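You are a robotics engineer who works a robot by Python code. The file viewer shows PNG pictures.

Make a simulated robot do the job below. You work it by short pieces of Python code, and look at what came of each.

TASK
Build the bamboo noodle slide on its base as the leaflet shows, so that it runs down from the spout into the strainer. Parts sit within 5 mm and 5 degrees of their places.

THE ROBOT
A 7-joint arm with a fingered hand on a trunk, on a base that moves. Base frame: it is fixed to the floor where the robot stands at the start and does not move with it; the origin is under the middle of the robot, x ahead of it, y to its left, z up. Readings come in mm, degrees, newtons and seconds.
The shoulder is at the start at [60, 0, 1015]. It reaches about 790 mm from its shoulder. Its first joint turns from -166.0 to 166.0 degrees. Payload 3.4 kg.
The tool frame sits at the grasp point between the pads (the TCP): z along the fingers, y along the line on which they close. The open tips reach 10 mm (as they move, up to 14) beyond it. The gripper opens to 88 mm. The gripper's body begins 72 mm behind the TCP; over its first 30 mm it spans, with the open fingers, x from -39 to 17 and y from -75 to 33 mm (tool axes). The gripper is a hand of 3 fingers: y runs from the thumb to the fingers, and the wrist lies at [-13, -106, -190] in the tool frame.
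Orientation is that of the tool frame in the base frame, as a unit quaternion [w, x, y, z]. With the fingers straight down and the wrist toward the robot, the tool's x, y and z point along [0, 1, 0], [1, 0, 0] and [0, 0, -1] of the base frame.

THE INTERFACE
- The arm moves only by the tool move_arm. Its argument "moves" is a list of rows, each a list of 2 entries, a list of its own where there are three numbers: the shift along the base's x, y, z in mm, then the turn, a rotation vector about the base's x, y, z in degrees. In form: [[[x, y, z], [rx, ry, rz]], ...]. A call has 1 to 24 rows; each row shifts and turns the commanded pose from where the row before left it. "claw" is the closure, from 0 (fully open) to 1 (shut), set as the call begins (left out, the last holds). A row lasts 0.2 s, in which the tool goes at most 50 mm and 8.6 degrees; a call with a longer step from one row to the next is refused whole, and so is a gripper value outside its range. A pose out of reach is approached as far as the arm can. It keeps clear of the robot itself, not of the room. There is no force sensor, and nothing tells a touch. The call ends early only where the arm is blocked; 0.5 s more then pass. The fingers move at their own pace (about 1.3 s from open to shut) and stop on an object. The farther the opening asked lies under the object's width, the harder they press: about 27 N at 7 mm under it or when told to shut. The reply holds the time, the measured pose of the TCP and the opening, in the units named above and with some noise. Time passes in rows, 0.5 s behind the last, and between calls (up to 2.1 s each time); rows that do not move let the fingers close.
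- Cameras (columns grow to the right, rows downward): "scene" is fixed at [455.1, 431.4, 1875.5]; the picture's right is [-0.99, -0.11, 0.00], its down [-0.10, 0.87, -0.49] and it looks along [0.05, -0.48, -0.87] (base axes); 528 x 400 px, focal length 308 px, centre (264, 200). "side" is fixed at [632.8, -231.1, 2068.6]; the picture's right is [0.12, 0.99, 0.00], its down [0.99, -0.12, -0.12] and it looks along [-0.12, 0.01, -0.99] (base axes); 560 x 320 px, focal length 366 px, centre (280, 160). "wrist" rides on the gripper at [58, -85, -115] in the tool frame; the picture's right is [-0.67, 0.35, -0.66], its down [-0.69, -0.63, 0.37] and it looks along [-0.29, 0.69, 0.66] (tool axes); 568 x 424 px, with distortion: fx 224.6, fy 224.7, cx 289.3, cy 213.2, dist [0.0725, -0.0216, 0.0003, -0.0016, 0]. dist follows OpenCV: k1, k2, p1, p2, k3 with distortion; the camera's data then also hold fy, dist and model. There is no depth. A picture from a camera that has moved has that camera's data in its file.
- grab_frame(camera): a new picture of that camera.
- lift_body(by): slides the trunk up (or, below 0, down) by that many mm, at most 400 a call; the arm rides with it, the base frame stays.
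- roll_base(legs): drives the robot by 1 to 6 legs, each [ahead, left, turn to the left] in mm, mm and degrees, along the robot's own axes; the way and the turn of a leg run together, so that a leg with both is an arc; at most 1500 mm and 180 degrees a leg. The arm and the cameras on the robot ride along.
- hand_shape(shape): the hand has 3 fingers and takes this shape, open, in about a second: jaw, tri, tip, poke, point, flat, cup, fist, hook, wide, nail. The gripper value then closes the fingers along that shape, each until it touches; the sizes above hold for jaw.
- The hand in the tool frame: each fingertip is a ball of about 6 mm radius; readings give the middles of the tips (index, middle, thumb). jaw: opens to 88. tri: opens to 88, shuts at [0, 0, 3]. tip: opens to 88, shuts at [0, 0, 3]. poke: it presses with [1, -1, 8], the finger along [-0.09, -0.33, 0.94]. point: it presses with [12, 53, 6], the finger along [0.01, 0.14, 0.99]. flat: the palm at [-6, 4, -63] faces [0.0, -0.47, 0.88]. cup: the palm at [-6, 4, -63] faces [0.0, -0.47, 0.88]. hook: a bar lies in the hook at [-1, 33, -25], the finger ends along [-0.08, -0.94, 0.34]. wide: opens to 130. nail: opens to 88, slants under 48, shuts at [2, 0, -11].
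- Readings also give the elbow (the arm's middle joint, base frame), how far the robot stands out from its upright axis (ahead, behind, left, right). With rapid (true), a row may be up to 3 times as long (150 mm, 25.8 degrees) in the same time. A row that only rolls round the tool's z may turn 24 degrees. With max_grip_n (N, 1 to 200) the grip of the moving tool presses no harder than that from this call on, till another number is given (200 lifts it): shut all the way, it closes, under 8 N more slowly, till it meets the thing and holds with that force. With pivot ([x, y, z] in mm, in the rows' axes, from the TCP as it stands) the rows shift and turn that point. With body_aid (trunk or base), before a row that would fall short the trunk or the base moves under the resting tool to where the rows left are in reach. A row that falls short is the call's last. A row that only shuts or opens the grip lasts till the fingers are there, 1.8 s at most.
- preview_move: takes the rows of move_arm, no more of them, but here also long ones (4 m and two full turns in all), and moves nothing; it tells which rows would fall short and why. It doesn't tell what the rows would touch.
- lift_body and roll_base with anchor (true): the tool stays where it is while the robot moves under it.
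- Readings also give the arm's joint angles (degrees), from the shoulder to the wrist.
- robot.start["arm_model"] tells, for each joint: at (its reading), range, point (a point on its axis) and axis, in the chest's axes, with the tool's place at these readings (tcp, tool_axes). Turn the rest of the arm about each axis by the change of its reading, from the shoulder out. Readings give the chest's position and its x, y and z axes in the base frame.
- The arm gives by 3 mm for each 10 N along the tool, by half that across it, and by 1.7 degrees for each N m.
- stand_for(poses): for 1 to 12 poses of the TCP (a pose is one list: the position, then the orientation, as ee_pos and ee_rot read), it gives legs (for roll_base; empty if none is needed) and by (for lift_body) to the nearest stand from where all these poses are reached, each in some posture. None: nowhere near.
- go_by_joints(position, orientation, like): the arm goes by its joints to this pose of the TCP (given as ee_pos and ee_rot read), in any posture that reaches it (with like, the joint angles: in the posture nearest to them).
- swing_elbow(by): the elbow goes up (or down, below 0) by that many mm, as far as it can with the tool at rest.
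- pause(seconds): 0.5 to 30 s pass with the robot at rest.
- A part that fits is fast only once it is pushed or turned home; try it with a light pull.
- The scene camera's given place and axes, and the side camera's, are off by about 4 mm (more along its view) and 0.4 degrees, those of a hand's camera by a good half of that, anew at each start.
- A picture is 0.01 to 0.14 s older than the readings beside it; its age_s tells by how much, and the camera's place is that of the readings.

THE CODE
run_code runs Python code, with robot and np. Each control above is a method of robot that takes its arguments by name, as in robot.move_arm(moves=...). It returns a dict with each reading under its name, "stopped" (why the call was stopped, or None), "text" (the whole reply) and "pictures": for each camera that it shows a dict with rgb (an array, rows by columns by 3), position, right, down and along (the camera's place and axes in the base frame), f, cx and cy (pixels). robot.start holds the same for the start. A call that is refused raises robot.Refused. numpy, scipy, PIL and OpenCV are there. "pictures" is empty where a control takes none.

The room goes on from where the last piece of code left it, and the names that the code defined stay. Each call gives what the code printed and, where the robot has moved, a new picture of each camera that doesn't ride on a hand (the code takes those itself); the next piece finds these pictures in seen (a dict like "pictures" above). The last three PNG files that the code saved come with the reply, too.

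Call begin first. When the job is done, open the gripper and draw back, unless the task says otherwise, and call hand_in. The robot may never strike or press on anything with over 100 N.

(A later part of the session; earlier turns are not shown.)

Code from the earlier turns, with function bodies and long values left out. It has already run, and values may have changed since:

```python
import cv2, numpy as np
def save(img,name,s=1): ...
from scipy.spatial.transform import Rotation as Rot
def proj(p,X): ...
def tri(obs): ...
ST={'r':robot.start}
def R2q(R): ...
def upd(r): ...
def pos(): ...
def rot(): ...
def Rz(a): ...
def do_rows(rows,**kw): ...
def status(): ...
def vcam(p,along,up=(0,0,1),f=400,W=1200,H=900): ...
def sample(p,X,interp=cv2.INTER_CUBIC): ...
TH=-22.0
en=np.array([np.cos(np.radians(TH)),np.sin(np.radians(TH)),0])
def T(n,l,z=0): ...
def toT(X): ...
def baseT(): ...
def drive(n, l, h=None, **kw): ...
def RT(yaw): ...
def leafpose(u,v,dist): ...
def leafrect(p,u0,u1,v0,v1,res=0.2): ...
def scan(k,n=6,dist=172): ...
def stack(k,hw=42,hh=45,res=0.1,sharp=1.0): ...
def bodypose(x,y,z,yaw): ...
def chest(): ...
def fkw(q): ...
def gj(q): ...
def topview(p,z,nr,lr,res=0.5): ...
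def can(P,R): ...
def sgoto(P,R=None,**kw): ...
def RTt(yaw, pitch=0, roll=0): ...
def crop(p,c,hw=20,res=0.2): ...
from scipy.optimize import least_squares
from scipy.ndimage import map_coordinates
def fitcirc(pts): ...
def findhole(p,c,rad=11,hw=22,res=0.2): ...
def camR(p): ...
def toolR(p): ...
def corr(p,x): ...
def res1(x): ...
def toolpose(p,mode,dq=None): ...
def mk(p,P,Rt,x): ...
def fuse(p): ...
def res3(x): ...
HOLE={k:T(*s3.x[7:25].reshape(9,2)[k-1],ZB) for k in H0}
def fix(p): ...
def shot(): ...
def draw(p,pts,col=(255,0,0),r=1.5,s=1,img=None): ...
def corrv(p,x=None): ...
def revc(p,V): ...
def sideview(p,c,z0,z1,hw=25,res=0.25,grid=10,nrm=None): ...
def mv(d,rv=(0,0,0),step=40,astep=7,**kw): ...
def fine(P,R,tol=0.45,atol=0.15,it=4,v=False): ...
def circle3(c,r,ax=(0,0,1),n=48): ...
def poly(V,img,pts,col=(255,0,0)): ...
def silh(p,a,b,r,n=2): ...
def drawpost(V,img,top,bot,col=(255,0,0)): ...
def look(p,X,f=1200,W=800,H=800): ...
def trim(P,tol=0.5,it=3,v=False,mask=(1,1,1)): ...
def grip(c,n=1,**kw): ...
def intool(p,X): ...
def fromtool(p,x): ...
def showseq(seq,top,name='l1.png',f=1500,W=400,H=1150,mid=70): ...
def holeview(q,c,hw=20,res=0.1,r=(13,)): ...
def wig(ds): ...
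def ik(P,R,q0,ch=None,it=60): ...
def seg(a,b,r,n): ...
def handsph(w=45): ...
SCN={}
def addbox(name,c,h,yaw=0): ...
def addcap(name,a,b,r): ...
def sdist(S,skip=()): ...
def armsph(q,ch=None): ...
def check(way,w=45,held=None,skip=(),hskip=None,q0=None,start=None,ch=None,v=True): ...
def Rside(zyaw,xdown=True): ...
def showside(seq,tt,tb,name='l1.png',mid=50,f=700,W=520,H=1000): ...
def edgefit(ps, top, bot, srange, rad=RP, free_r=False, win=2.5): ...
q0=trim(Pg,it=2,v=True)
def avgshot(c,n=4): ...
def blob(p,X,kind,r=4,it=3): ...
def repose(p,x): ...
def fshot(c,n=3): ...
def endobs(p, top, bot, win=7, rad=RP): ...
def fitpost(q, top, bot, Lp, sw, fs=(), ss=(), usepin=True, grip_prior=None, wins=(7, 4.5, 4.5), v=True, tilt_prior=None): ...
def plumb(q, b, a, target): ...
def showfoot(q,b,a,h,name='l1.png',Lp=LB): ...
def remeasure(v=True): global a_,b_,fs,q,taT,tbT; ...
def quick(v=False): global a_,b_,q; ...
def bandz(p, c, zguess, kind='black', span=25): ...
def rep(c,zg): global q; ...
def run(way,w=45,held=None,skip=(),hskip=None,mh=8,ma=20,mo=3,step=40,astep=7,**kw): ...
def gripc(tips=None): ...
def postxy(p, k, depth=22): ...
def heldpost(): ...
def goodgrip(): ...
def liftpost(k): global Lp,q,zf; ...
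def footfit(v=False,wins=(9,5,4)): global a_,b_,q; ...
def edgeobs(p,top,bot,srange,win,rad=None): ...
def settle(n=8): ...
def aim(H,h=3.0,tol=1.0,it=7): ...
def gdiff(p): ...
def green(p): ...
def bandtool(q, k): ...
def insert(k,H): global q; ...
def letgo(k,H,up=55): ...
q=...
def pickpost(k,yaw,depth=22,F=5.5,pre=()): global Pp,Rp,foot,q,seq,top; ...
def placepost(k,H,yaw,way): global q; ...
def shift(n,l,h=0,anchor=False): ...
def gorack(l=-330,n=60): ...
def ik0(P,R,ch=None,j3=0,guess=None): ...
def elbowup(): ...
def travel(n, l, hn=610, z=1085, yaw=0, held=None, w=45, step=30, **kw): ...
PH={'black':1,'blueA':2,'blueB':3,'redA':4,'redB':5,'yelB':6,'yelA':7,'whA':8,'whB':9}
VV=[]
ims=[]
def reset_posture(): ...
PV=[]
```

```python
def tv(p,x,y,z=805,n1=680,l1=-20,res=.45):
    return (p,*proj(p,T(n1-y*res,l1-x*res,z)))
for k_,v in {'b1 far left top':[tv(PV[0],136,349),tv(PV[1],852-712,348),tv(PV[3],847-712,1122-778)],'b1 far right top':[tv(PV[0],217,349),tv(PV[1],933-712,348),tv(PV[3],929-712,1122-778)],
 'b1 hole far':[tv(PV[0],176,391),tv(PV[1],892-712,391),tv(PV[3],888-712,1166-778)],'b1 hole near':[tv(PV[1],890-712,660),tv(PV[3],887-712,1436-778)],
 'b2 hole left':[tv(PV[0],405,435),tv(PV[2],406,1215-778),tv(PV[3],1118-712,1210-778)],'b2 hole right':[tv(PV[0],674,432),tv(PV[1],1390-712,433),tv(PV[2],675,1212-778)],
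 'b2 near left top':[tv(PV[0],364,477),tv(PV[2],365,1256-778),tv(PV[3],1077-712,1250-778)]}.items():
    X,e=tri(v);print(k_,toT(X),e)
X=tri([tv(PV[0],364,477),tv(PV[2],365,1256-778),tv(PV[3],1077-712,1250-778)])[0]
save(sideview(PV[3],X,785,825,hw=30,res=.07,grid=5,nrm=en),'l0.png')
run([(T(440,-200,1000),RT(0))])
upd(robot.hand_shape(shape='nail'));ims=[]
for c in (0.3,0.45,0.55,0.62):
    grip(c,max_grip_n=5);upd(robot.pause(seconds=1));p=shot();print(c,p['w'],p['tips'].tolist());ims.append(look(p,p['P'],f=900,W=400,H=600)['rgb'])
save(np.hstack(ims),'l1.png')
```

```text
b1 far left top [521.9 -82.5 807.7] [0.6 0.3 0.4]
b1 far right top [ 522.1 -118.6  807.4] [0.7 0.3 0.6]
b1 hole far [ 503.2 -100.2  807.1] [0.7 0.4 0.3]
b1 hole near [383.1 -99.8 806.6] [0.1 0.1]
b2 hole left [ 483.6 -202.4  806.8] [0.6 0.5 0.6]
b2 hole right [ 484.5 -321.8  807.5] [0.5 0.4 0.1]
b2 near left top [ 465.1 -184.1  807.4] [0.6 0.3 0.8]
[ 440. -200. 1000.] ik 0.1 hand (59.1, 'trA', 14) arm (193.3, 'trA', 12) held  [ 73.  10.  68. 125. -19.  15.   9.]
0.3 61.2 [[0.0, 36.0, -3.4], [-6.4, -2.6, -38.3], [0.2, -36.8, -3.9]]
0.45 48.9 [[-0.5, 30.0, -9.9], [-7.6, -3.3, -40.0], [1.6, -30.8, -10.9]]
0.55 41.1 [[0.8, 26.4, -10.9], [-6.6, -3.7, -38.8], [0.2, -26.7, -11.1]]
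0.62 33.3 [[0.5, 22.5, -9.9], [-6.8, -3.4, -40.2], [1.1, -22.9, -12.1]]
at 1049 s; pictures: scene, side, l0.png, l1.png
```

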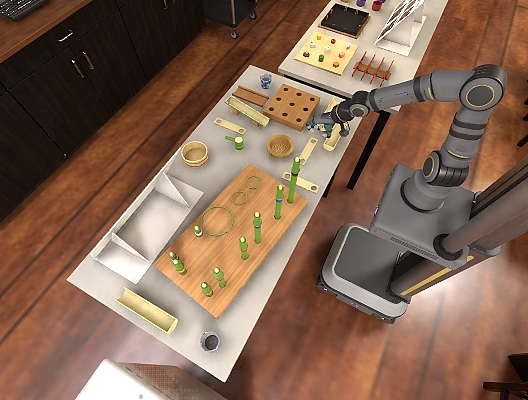

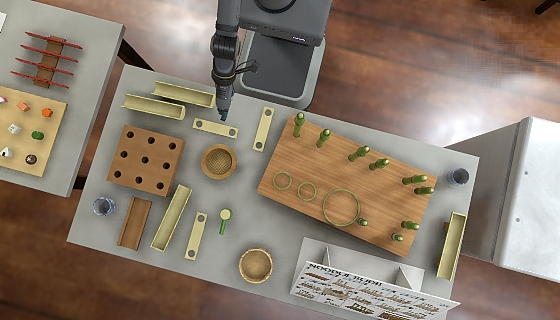

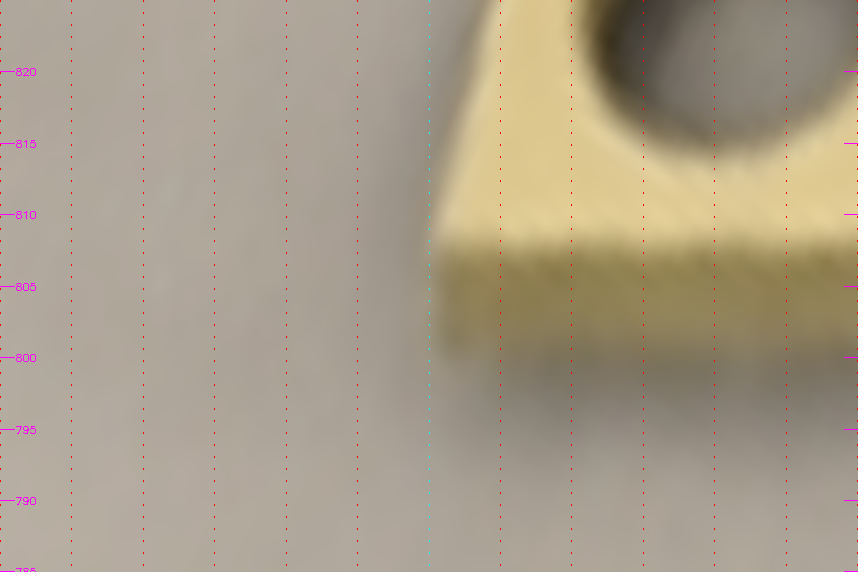

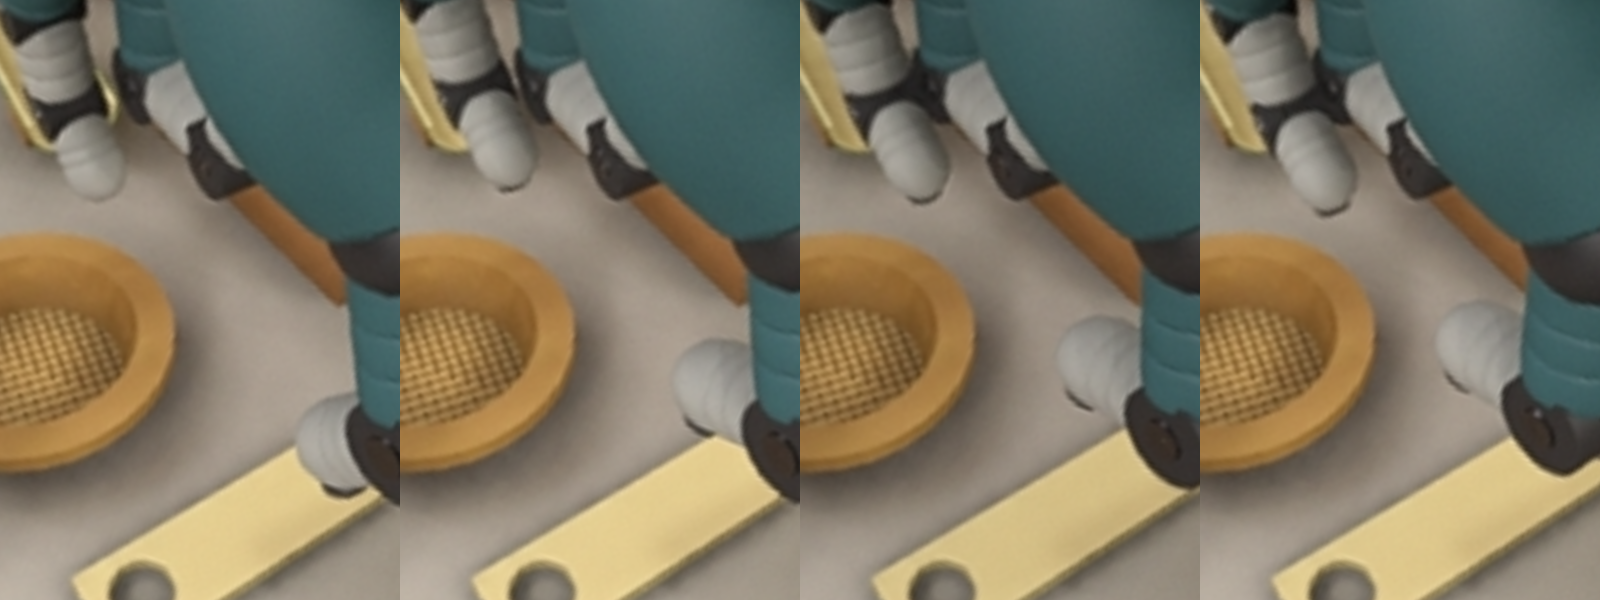

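```python
upd(robot.hand_shape(shape='jaw'));grip(0.43)
SCN.pop('strainer');SCN['strainer']=('box',T(595,-208,815),np.array([42,42,15.]),Rz(TH));SCN['strainer2']=('box',T(595,-208,815),np.array([42,42,15.]),Rz(TH+45))
for k_ in ('strainer','strainer2'): SCN[k_][2][:2]=50
run([(T(520,-230,1010),RT(0))]);elbowup()
Bc=T(484.05,-262.1,0);Rb_=RT(0.4)
def pickbrace(Bc,Rb_,F=6,lift=12):
    global q,q0
    Pb=Bc+[0,0,808.6]-Rb_.apply([-1.0,0,0])
    if not run([(Pb+[0,0,45],Rb_)],w=50): return False
    o=check([(Pb+[0,0,4],Rb_)],w=50,skip=('table',))
    if o[0][1]<2: return False
    fine(Pb+[0,0,45],Rb_,it=1);mv([0,0,-37],step=12);p=trim(Pb+[0,0,7],it=2)
    mv(Pb-p['P'],step=2);upd(robot.pause(seconds=.5));q0=shot();print('down',toT(q0['P']-Pb),(q0['Rt']*Rb_.inv()).as_rotvec(degrees=True))
    mv([0,0,-1.0]);q0=shot();print('down',toT(q0['P']-Pb))
    grip(1.0,max_grip_n=F);upd(robot.pause(seconds=1));q=shot();print(q['w'],q['tips'].tolist(),toT(q['P']-Pb))
    if not 25<q['w']<40: return False
    mv([0,0,lift],step=3);upd(robot.pause(seconds=1));q=shot();print(q['w'],q['tips'].tolist());return 25<q['w']<40
ok=pickbrace(Bc,Rb_);print(ok)
def toolplane(p,z,xr=(-100,100),yr=(-45,45),res=.15):
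    XX,YY=np.meshgrid(np.arange(xr[1],xr[0],-res),np.arange(yr[1],yr[0],-res))
    X=np.stack([XX,YY,np.full_like(XX,z)],-1);return np.ascontiguousarray(sample(p,p['P']+X@p['Rt'].as_matrix().T))
save(np.vstack([toolplane(q0,1),toolplane(q,1)]),'l0.png');save(look(q,q['P'],f=700,W=1100,H=800)['rgb'],'l1.png')
```

```text
[ 520. -230. 1010.] ik 0.1 hand (138.7, 'black', 30) arm (197.9, 'black', 12) held  [ 51.  27.  49. 103. -32.  24.  14.]
elbow [44.5, 24.2, 39.7, 102.8, -21.8, 22.8, 5.8]
[ 484.  -261.1  853.6] ik 0.6 hand (28.4, 'strainer', 0) arm (131.4, 'trA', 12) held  [ 32.  38.  17. 113. -30.  -5.  10.]
[ 484.  -261.1  812.6] ik 0.6 hand (12.6, 'strainer', 8) arm (91.4, 'trA', 12) held  [ 27.  44.  11. 111. -26. -10.   6.]
down [-0.3 -0.1  0.9] [-0.3 -0.2 -0. ]
down [-0.1  0.3  0.7]
28.9 [[5.6, 16.3, 4.6], [-8.2, 18.1, 2.7], [0.1, -26.7, 2.0]] [0.4 0.4 1.2]
28.9 [[5.4, 16.7, 3.1], [-8.2, 18.1, 2.7], [0.1, -26.7, 2.0]]
True
at 1064 s; pictures: scene, side, l0.png, l1.png
```

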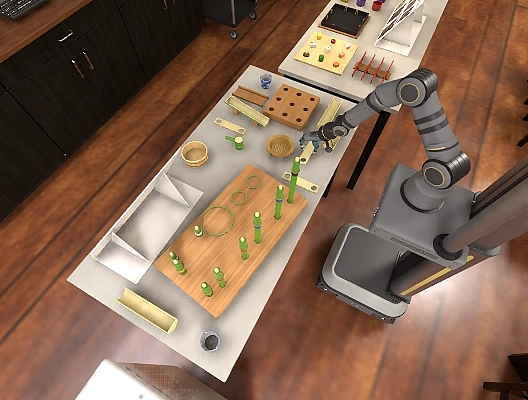

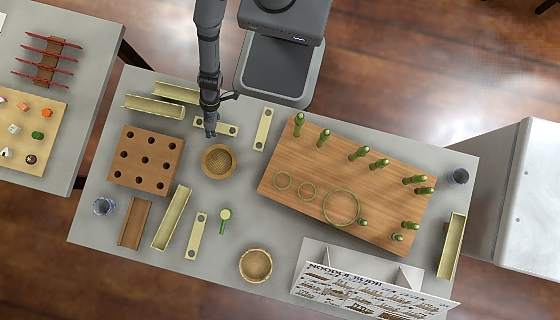

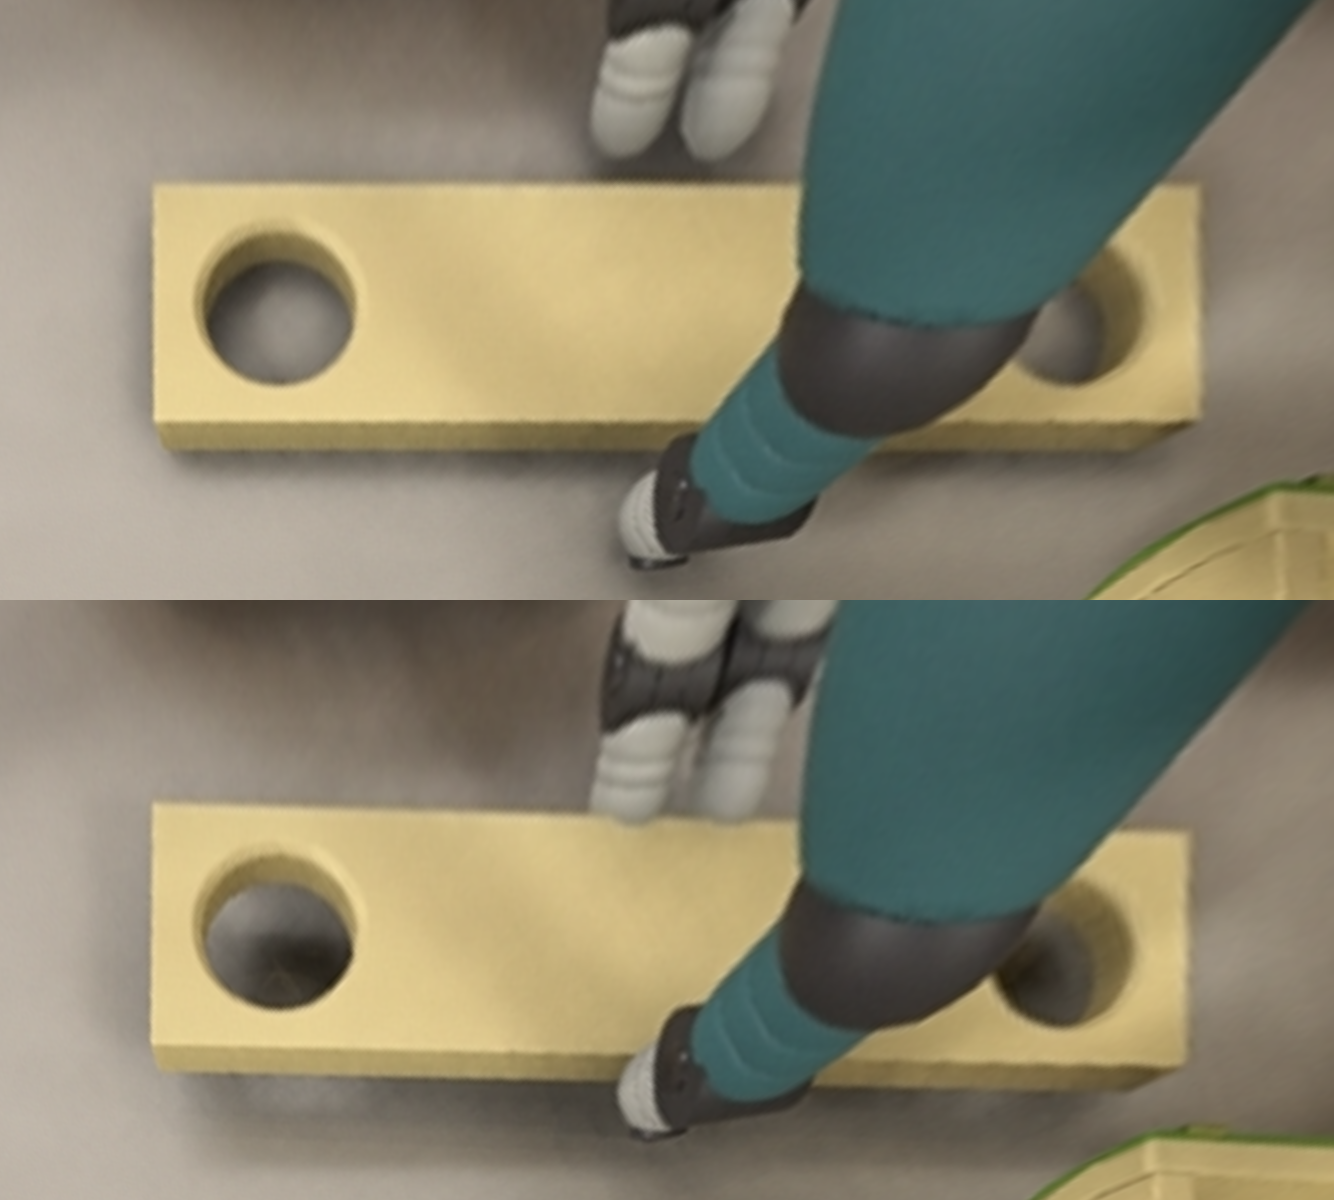

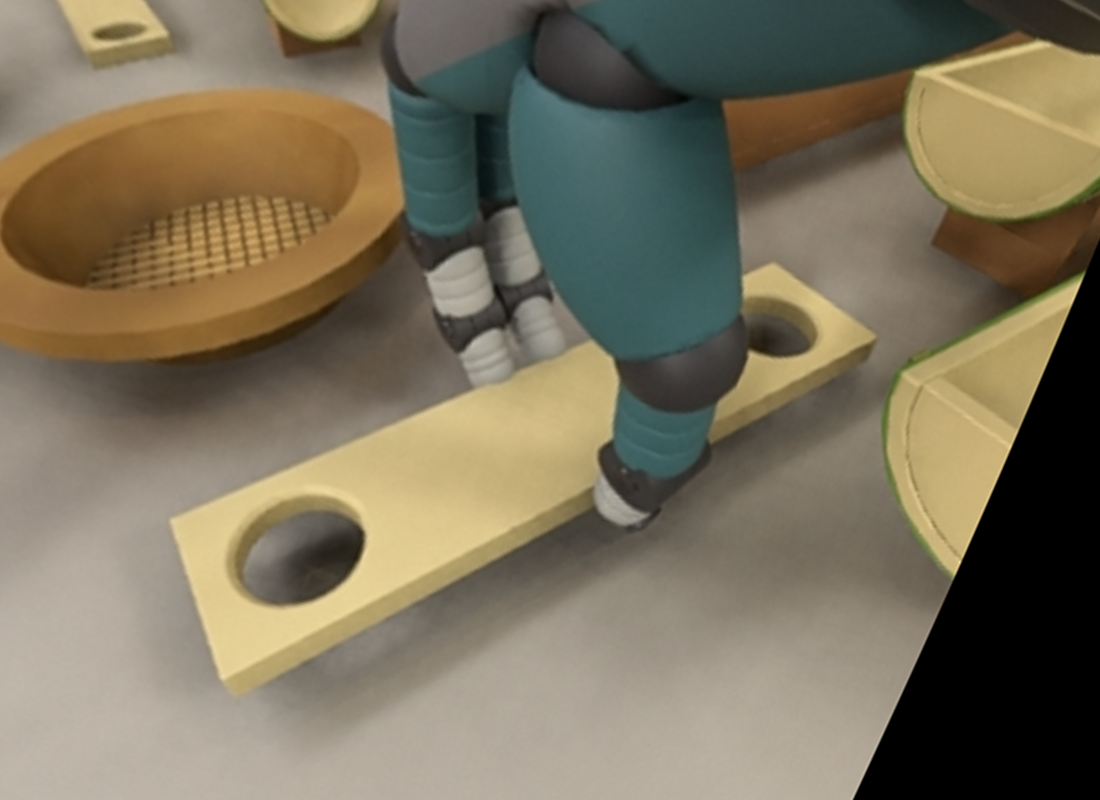

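```python
BL_,BW_=78.6,17.9
BC=np.array([[BL_,BW_,0],[BL_,-BW_,0],[-BL_,BW_,0],[-BL_,-BW_,0]])
def pnp(p,model,uvs,x0,prior=(5,5,3,8,8,8)):
    # pose (tool frame) of a model from picture points
    def rs(x): return np.r_[(proj(p,fromtool(p,x[:3]+Rot.from_rotvec(x[3:],degrees=True).apply(model)))-uvs).ravel()/.3,(x-x0)/np.array(prior)]
    s=least_squares(rs,np.array(x0,float));return s.x,np.abs(s.fun[:-6]).max()*.3
def tp_uv(p,px,z=1,x1=100,y1=45,res=.15): return proj(p,fromtool(p,[[x1-a*res,y1-b*res,z] for a,b in px]))
print(pnp(q0,BC,tp_uv(q0,[(153,183),(155,422),(1199,186),(1200,420)]),np.array([0,0,2,0,0,0])))
xb,e=pnp(q,BC,tp_uv(q,[(153,203),(151,442),(1189,232),(1187,466)]),np.array([0,-4,2,0,0,0]));print(xb,e)
def trackedges(p,segs,x,win=2.0,it=3,prior=(3,3,2,5,5,5),chan=None,minc=14,v=False):
    # segs: (a,b,normal,n) in the model frame; refine the tool-frame pose x by picture edges
    im=p['rgb'].astype(float);x0=np.array(x,float);x=x0.copy()
    for k in range(it):
        Rm=Rot.from_rotvec(x[3:],degrees=True);M=[];U=[];N=[]
        for a,b,nr,n in segs:
            for t in np.linspace(0,1,n):
                m=np.array(a)+(np.array(b)-np.array(a))*t;d=np.array(b,float)-np.array(a);d/=np.linalg.norm(d)
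                u0,u1,u2=proj(p,fromtool(p,x[:3]+Rm.apply([m,m+d,m+np.array(nr)])));tg=(u1-u0)/np.linalg.norm(u1-u0);nn=np.array([-tg[1],tg[0]])
                ts=np.linspace(-1,1,41)*max(win*np.linalg.norm(u1-u0),2)*(1 if k==0 else .7);uv=u0+ts[:,None]*nn
                if uv.min()<2 or uv[:,0].max()>565 or uv[:,1].max()>421: continue
                pr=np.stack([map_coordinates(im[...,c],[uv[:,1],uv[:,0]],order=1) for c in range(3)],1)
                g=np.linalg.norm(pr[8:]-pr[:-8],axis=1);j=int(np.argmax(g))
                if g[j]<minc or j in(0,len(g)-1): continue
                lo,hi=max(0,j-4),min(len(g),j+5);w=np.clip(g[lo:hi]-g[j]*.7,0,None);jj=(w*np.arange(lo,hi)).sum()/w.sum()+4
                M.append(m);U.append(u0+np.interp(jj,np.arange(41),ts)*nn);N.append(nn)
        M,U,N=map(np.array,(M,U,N))
        def rs(x): return np.r_[((proj(p,fromtool(p,x[:3]+Rot.from_rotvec(x[3:],degrees=True).apply(M)))-U)*N).sum(1)/.3/max(1,np.sqrt(len(M)/25)),(x-x0)/np.array(prior)]
        s=least_squares(rs,x,loss='soft_l1',f_scale=.7);x=s.x
    err=np.median(np.abs(s.fun[:-6]))*.3*max(1,np.sqrt(len(M)/25))
    return x,len(M),round(float(err),2)
BSEG=[([76,BW_,0],[14,BW_,0],[0,1,0],16),([76,-BW_,0],[14,-BW_,0],[0,-1,0],16),([BL_,-15,0],[BL_,15,0],[1,0,0],10),([-BL_,-15,0],[-BL_,15,0],[-1,0,0],8),([-76,-BW_,0],[-42,-BW_,0],[0,-1,0],10),([-77,BW_,0],[-74,BW_,0],[0,1,0],2)]
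print(trackedges(q,BSEG,xb))
for i in range(2): do_rows([[[0,0,15],[0,0,0]],[[0,0,-15],[0,0,0]]])
do_rows([[T(0,15,0).tolist(),[0,0,0]],[T(0,-15,0).tolist(),[0,0,0]],[T(10,0,0).tolist(),[0,0,0]],[T(-10,0,0).tolist(),[0,0,0]]]);upd(robot.pause(seconds=3));q=shot()
xb,n_,e=trackedges(q,BSEG,xb);print(xb,n_,e,q['w'])
```

```text
(array([-1.8, -0.4,  1. ,  0.2,  0.4, -0.3]), np.float64(0.4124410283282032))
[-1.6 -5.1  1.3  0.4  1.   0.7] 0.2403452874133336
(array([-1.7, -5.5,  0.9,  0.4,  1.5,  0.4]), 62, 0.07)
[-1.4 -5.6  1.1  0.1  1.7  0.2] 62 0.07 28.9
at 1071 s; pictures: scene, side
```

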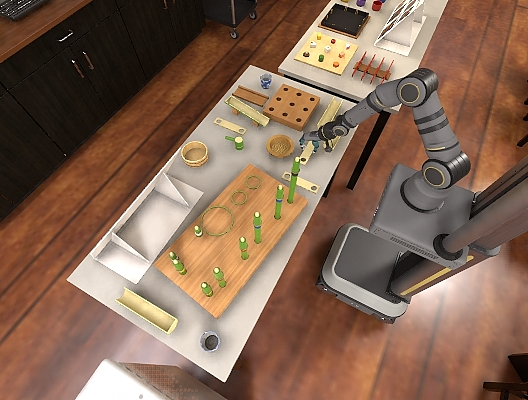

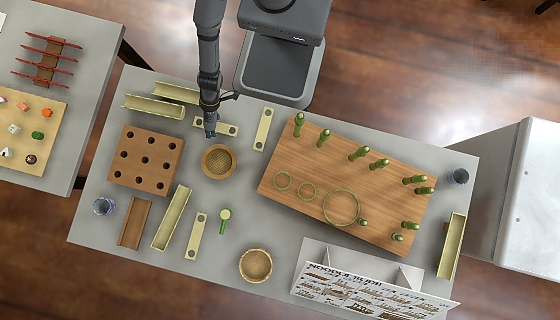

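```python
import inspect
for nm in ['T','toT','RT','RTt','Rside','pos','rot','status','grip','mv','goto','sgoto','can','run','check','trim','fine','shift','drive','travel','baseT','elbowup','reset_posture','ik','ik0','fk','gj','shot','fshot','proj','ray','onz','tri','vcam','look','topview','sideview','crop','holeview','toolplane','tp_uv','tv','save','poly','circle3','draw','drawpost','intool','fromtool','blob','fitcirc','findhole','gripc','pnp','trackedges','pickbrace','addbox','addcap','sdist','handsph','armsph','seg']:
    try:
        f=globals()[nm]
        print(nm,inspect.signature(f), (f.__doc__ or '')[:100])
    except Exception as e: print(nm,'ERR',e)
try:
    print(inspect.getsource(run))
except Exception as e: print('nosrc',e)
status()
print(SCN.keys() if hasattr(SCN,'keys') else SCN)
print(BSEG, BC)
```

```text
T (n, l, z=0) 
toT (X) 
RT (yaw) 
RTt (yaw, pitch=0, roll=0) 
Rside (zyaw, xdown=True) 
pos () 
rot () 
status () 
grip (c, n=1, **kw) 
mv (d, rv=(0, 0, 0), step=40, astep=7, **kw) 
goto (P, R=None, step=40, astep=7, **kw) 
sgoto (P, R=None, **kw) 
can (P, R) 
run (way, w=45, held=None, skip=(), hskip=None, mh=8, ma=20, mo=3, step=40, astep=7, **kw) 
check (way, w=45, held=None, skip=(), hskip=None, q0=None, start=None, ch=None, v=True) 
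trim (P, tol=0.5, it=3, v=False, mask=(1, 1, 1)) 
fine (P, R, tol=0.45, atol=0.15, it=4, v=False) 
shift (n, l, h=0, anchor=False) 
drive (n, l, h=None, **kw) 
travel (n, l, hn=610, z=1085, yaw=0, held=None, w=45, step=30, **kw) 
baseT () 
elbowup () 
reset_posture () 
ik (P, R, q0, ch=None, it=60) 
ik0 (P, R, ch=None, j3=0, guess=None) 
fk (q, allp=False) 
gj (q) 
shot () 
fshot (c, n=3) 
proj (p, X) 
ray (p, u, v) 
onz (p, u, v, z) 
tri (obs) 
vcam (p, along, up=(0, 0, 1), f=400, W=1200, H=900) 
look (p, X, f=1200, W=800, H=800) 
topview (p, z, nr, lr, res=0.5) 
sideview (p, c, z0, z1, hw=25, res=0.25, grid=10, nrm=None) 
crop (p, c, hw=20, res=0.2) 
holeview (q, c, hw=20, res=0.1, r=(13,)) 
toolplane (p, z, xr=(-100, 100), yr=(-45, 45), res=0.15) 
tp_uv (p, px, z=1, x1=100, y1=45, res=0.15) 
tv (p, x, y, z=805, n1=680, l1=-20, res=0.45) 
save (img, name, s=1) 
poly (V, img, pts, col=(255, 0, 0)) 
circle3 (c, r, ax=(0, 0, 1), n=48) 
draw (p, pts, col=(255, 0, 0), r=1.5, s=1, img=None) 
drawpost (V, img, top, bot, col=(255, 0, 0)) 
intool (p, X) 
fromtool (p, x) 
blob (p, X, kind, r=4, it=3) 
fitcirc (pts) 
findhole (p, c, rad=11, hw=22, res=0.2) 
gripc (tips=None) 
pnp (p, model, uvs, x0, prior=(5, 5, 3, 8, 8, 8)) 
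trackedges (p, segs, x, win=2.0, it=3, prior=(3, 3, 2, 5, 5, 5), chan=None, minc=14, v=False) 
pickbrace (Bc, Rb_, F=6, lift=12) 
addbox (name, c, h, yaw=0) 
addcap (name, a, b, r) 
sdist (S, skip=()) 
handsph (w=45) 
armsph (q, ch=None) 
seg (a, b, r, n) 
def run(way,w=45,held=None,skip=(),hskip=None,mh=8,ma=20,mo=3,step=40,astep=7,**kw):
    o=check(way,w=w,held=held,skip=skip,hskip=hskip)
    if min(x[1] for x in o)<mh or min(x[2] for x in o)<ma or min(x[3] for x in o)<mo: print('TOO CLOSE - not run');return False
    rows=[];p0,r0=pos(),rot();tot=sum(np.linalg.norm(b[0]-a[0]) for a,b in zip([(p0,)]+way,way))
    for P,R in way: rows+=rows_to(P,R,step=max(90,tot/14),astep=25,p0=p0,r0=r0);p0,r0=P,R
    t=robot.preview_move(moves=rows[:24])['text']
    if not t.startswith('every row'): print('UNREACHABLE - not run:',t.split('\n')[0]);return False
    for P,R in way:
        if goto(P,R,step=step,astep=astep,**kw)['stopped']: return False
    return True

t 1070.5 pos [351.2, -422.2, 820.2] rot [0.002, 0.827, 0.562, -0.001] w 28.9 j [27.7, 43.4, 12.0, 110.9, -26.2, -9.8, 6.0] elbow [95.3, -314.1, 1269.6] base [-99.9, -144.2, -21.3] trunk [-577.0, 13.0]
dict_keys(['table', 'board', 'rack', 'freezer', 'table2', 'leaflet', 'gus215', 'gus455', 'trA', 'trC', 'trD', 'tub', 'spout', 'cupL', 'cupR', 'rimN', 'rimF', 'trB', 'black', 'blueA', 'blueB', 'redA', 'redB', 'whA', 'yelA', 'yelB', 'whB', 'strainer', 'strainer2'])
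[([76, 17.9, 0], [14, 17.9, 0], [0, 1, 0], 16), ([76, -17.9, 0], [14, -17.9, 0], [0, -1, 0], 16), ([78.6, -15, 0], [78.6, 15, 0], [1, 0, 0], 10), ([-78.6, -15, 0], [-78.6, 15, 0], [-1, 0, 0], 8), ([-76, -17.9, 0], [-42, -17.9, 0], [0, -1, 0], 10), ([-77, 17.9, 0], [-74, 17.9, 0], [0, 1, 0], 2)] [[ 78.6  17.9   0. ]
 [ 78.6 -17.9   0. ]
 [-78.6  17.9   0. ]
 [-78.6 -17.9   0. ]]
at 1071 s; pictures: none, as the robot has not moved
```

```python
p=shot();xb2,nn_,e_=trackedges(p,BSEG,np.array(xb,float));print(xb2,nn_,e_)
save(p['rgb'],'w.png',2)
img=toolplane(p,xb2[2]);save(img,'tp.png')
```

```text
[-1.4 -5.6  1.1  0.1  1.7  0.2] 62 0.06
at 1071 s; pictures: w.png, tp.png
```

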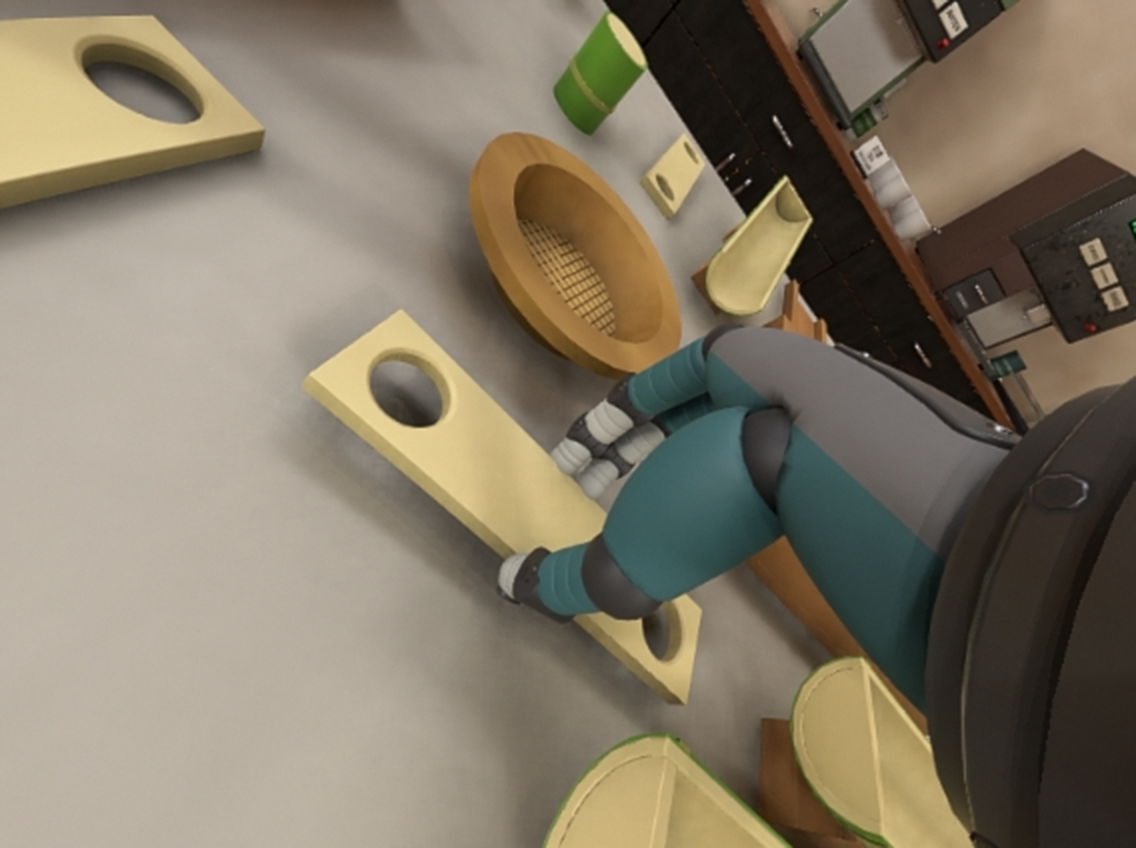

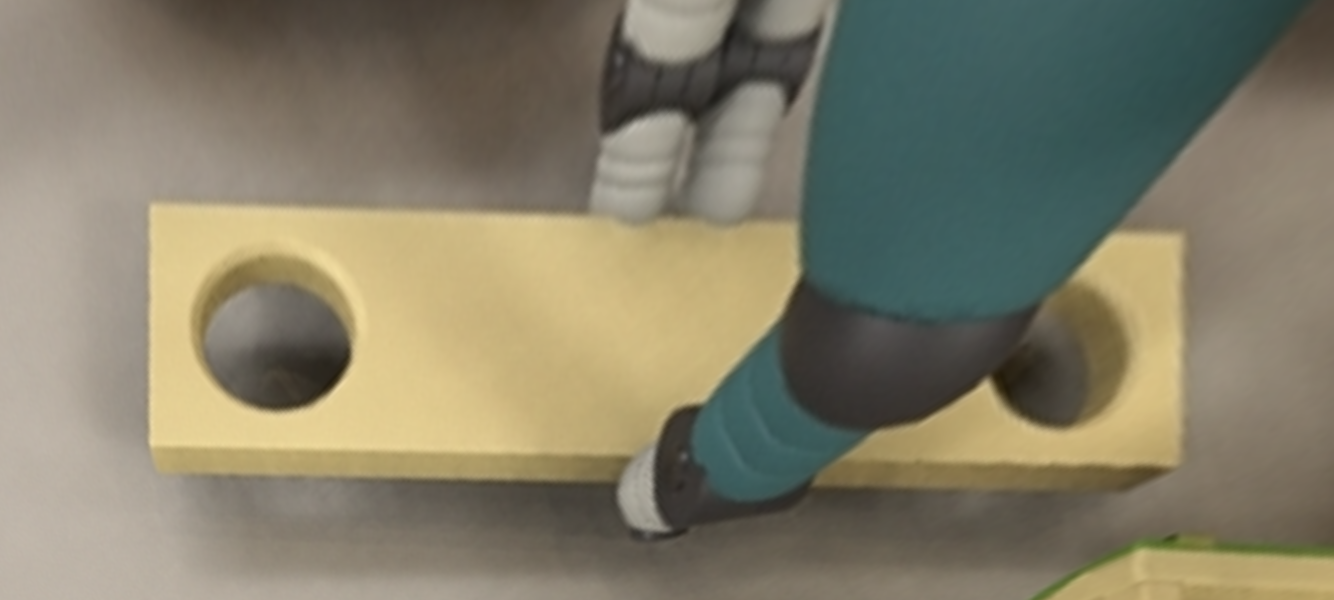

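```python
xb=xb2
def heldB(x):
    pts=np.array([[a,b,4] for a in np.linspace(-73,73,13) for b in (-12,0,12)],float)
    return np.c_[x[:3]+Rot.from_rotvec(x[3:],degrees=True).apply(pts),np.full(len(pts),6.5)]
HB=heldB(xb)
p0=toT(pos())
ok=run([(T(p0[0],p0[1],870),rot())],w=36,held=HB,mh=2,mo=2,step=12)
if ok:
    ok=run([(T(500,-230,1000),RT(0)),(T(520,-171,1150),RT(0))],w=36,held=HB,step=25)
status()
p=shot();print(trackedges(p,BSEG,xb),p['w'])
```

```text
[ 483.8 -259.9  870. ] ik 0.0 hand (25.8, 'table', 0) arm (115.0, 'trA', 12) held (23.3, 'table', 2) [ 34.  35.  20. 114. -28.  -3.   8.]
[ 500. -230. 1000.] ik 0.5 hand (53.9, 'trA', 14) arm (161.3, 'trA', 12) held (39.1, 'rimF', 2) [ 48.  21.  42. 109. -20.  19.   5.]
[ 520. -171. 1150.] ik 0.5 hand (143.2, 'black', 30) arm (210.4, 'black', 12) held (121.4, 'black', 36) [ 44.  14.  48.  89. -16.  45.   9.]
t 1076.2 pos [418.2, -356.0, 1147.1] rot [0.0, 0.83, 0.558, 0.001] w 29.4 j [41.3, 14.5, 45.5, 88.2, -15.0, 44.8, 7.8] elbow [17.5, -234.3, 1348.5] base [-99.9, -144.2, -21.3] trunk [-577.0, 13.0]
(array([-1. , -5.7,  0.9,  0.3, -1.2,  1.8]), 51, 0.11) 29.4
at 1076 s; pictures: scene, side
```

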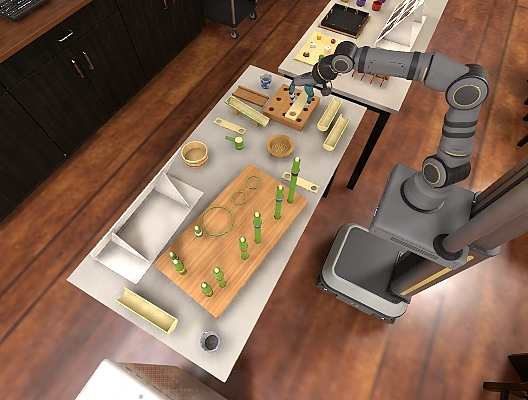

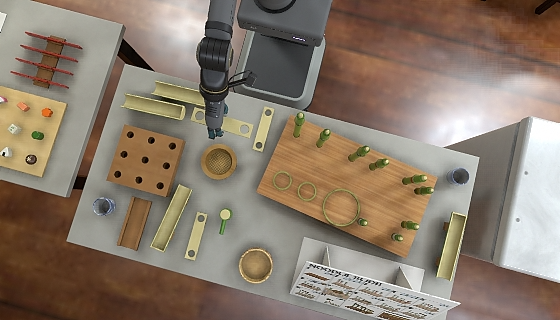

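```python
elbowup();upd(robot.pause(seconds=1))
p=shot();x1,n1,e1=trackedges(p,BSEG,xb);x1,n1,e1=trackedges(p,BSEG,x1);print(x1,n1,e1,p['w'],p['tips'].tolist())
def drawbrace(p,x,f=900,W=1100,H=800):
    V=look(p,fromtool(p,x[:3]),f=f,W=W,H=H);img=np.ascontiguousarray(V['rgb']);Rr=Rot.from_rotvec(x[3:],degrees=True)
    poly(V,img,fromtool(p,x[:3]+Rr.apply(np.vstack([BC,BC[:1]]))))
    for s in (-60,60): poly(V,img,fromtool(p,x[:3]+Rr.apply(circle3([s,0,0],12.5))))
    return img
save(drawbrace(p,x1),'b.png')
status()
```

```text
elbow [41.3, 14.6, 45.5, 88.2, -15.0, 44.8, 7.9]
[-1.  -5.4  1.1  0.5 -2.4  1.4] 53 0.08 28.3 [[5.4, 17.5, 4.0], [-8.3, 17.3, 3.3], [1.2, -26.7, 2.8]]
t 1077.6 pos [418.2, -356.1, 1147.0] rot [0.0, 0.83, 0.558, 0.001] w 28.3 j [41.3, 14.5, 45.5, 88.2, -15.0, 44.8, 7.8] elbow [17.5, -234.3, 1348.5] base [-99.9, -144.2, -21.3] trunk [-577.0, 13.0]
at 1078 s; pictures: scene, side, b.png
```

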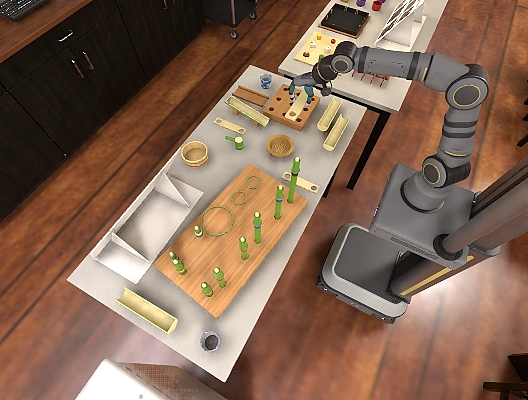

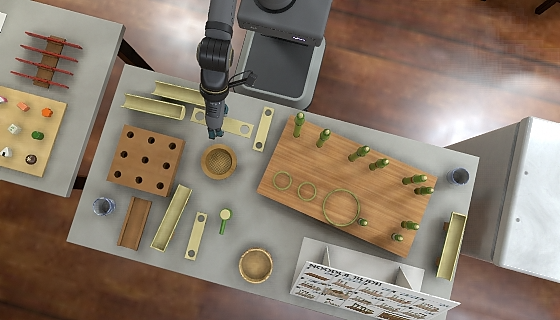

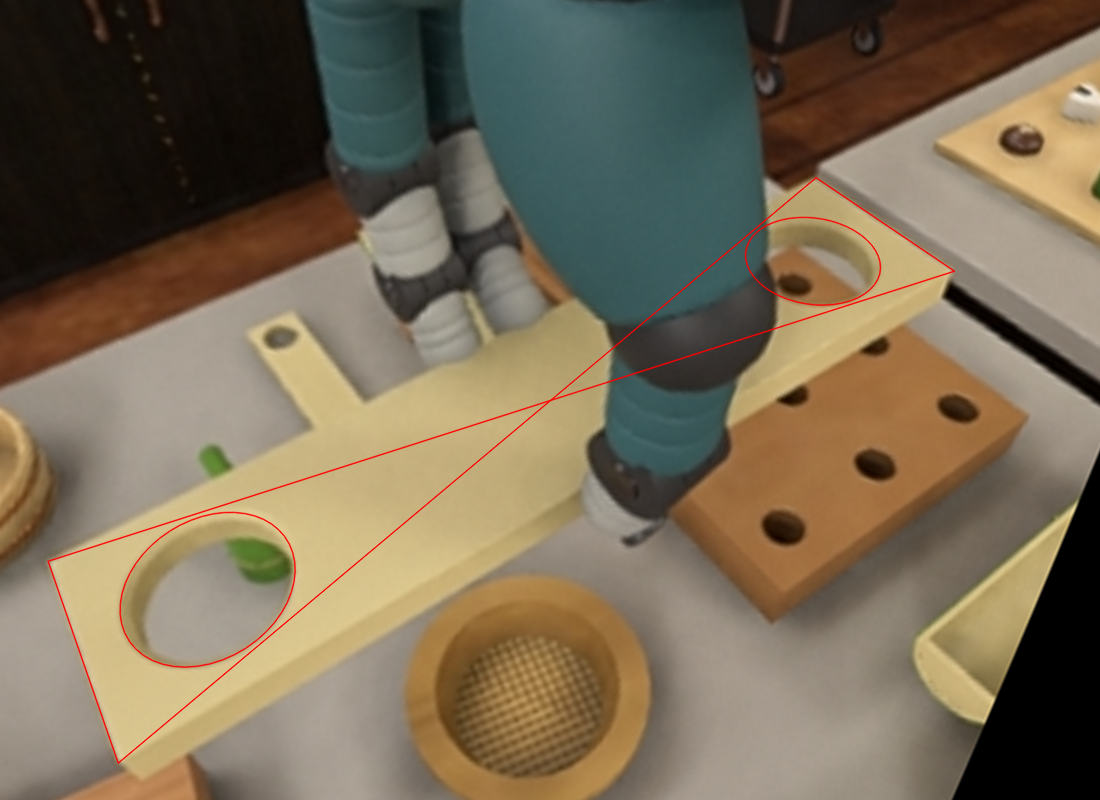

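```python
x=x1
for i in range(4):
    upd(robot.pause(seconds=1));p=shot();x,n1,e1=trackedges(p,BSEG,x);x,n1,e1=trackedges(p,BSEG,x);print(x,n1,e1,p['w'])
xb=x
```

```text
[-1.5 -5.3  1.   0.6 -2.2  0.3] 50 0.1 28.9
[-1.7 -5.2  0.9  1.3 -0.6  0.1] 49 0.08 29.0
[-1.5 -5.2  1.2  1.1  0.4  1. ] 50 0.09 29.0
[-1.5 -5.2  1.2  1.1  0.4  1. ] 50 0.09 29.0
at 1082 s; pictures: scene, side
```

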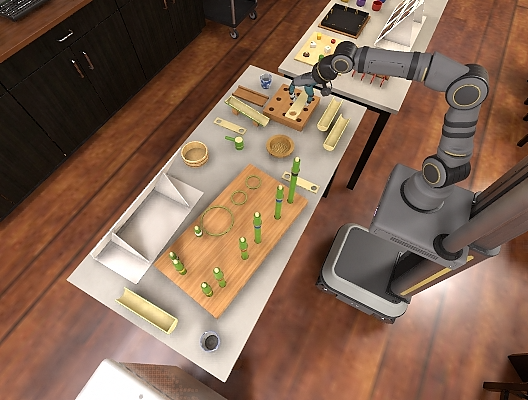

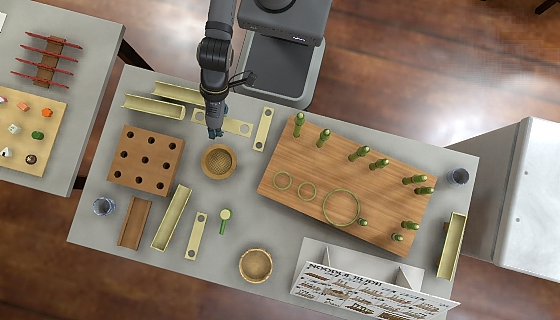

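```python
HB=heldB(xb)
def rollclear(n,l,held=None,w=45):
    b=baseT();d=T(n-b[0],l-b[1]);H=handsph(w);S=np.vstack([np.c_[pos()+rot().apply(H[:,:3]),H[:,3]],armsph(np.array(ST['r']['joint angles']))]+([np.c_[pos()+rot().apply(held[:,:3]),held[:,3]]] if held is not None else []))
    return min((sdist(S+np.r_[d*t,0]) for t in np.linspace(0,1,40)),key=lambda x:x[0])
print(rollclear(-60,190,HB,36))
if rollclear(-60,190,HB,36)[0]>15:
    shift(-60,190)
    upd(robot.pause(seconds=1.5))
    p=shot();xb,n1,e1=trackedges(p,BSEG,xb);print(xb,n1,e1,p['w'])
    save(p['rgb'],'w.png',2)
print(HOLE[2],HOLE[3],toT(HOLE[2]) if len(HOLE[2])==3 else '')
```

```text
(44.0, 'black', 14)
baseT [-63.4 185.7   0.6] hand [ 502.1  183.5 1148.9] [41.3, 14.5, 45.5, 88.2, -15.0, 44.8, 7.9]
[-1.5 -5.8  0.7  0.8 -2.2  0.5] 51 0.07 29.2
[453.3 -74.6 836. ] [514.7  28.4 836. ] [448.2 100.6 836. ]
at 1086 s; pictures: scene, side, w.png
```

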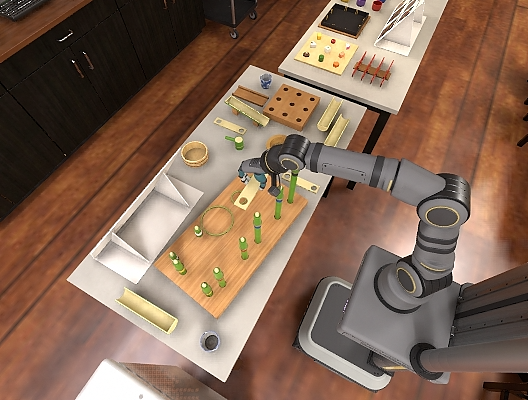

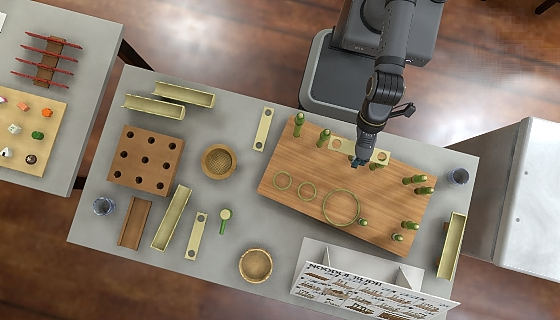

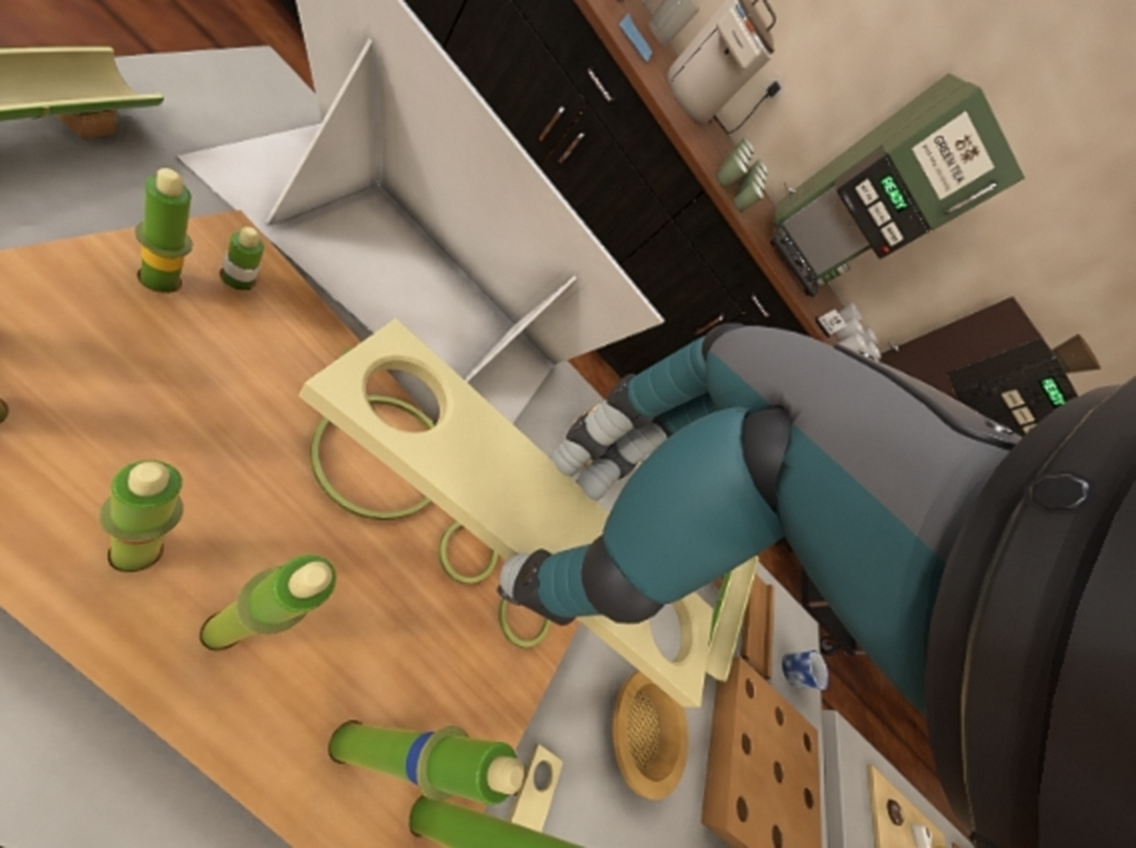

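```python
M23=(HOLE[2]+HOLE[3])/2
Rb=RT(-8.75)
VS=[shot()]
for dn,dl,z in [(40,-10,1110),(55,-35,1085),(20,0,1090)]:
    if run([(np.r_[M23[:2],z]+T(dn,dl),Rb)],w=36,held=HB,mo=10,step=20):
        upd(robot.pause(seconds=.7));VS.append(shot())
ims=[]
for p in VS:
    row=[]
    for k in (2,3):
        X=np.r_[HOLE[k][:2],1043]
        V=look(p,X,f=1500,W=300,H=300);img=np.ascontiguousarray(V['rgb'])
        poly(V,img,circle3(X,11));poly(V,img,circle3(X+[0,0,14.5],6));row.append(img)
    ims.append(np.vstack(row))
save(np.hstack(ims),'pins.png')
print(trackedges(VS[-1],BSEG,xb))
```

```text
[ 497.4  149.9 1110. ] ik 0.5 hand (63.0, 'blueA', 14) arm (177.9, 'black', 12) held (41.8, 'blueA', 3) [ 41.  14.  41.  95. -20.  38.  17.]
[ 512.4  124.9 1085. ] ik 0.0 hand (39.3, 'blueA', 14) arm (141.1, 'black', 12) held (33.2, 'blueA', 9) [ 40.  19.  38.  93. -22.  36.  16.]
[ 477.4  159.9 1090. ] ik 0.0 hand (40.4, 'blueA', 14) arm (151.0, 'black', 12) held (17.1, 'blueA', 3) [ 41.  10.  40. 103. -18.  34.  18.]
(array([-1.9, -7.7, -2.2,  3.4,  0.5,  0.8]), 46, 0.07)
at 1091 s; pictures: scene, side, pins.png
```

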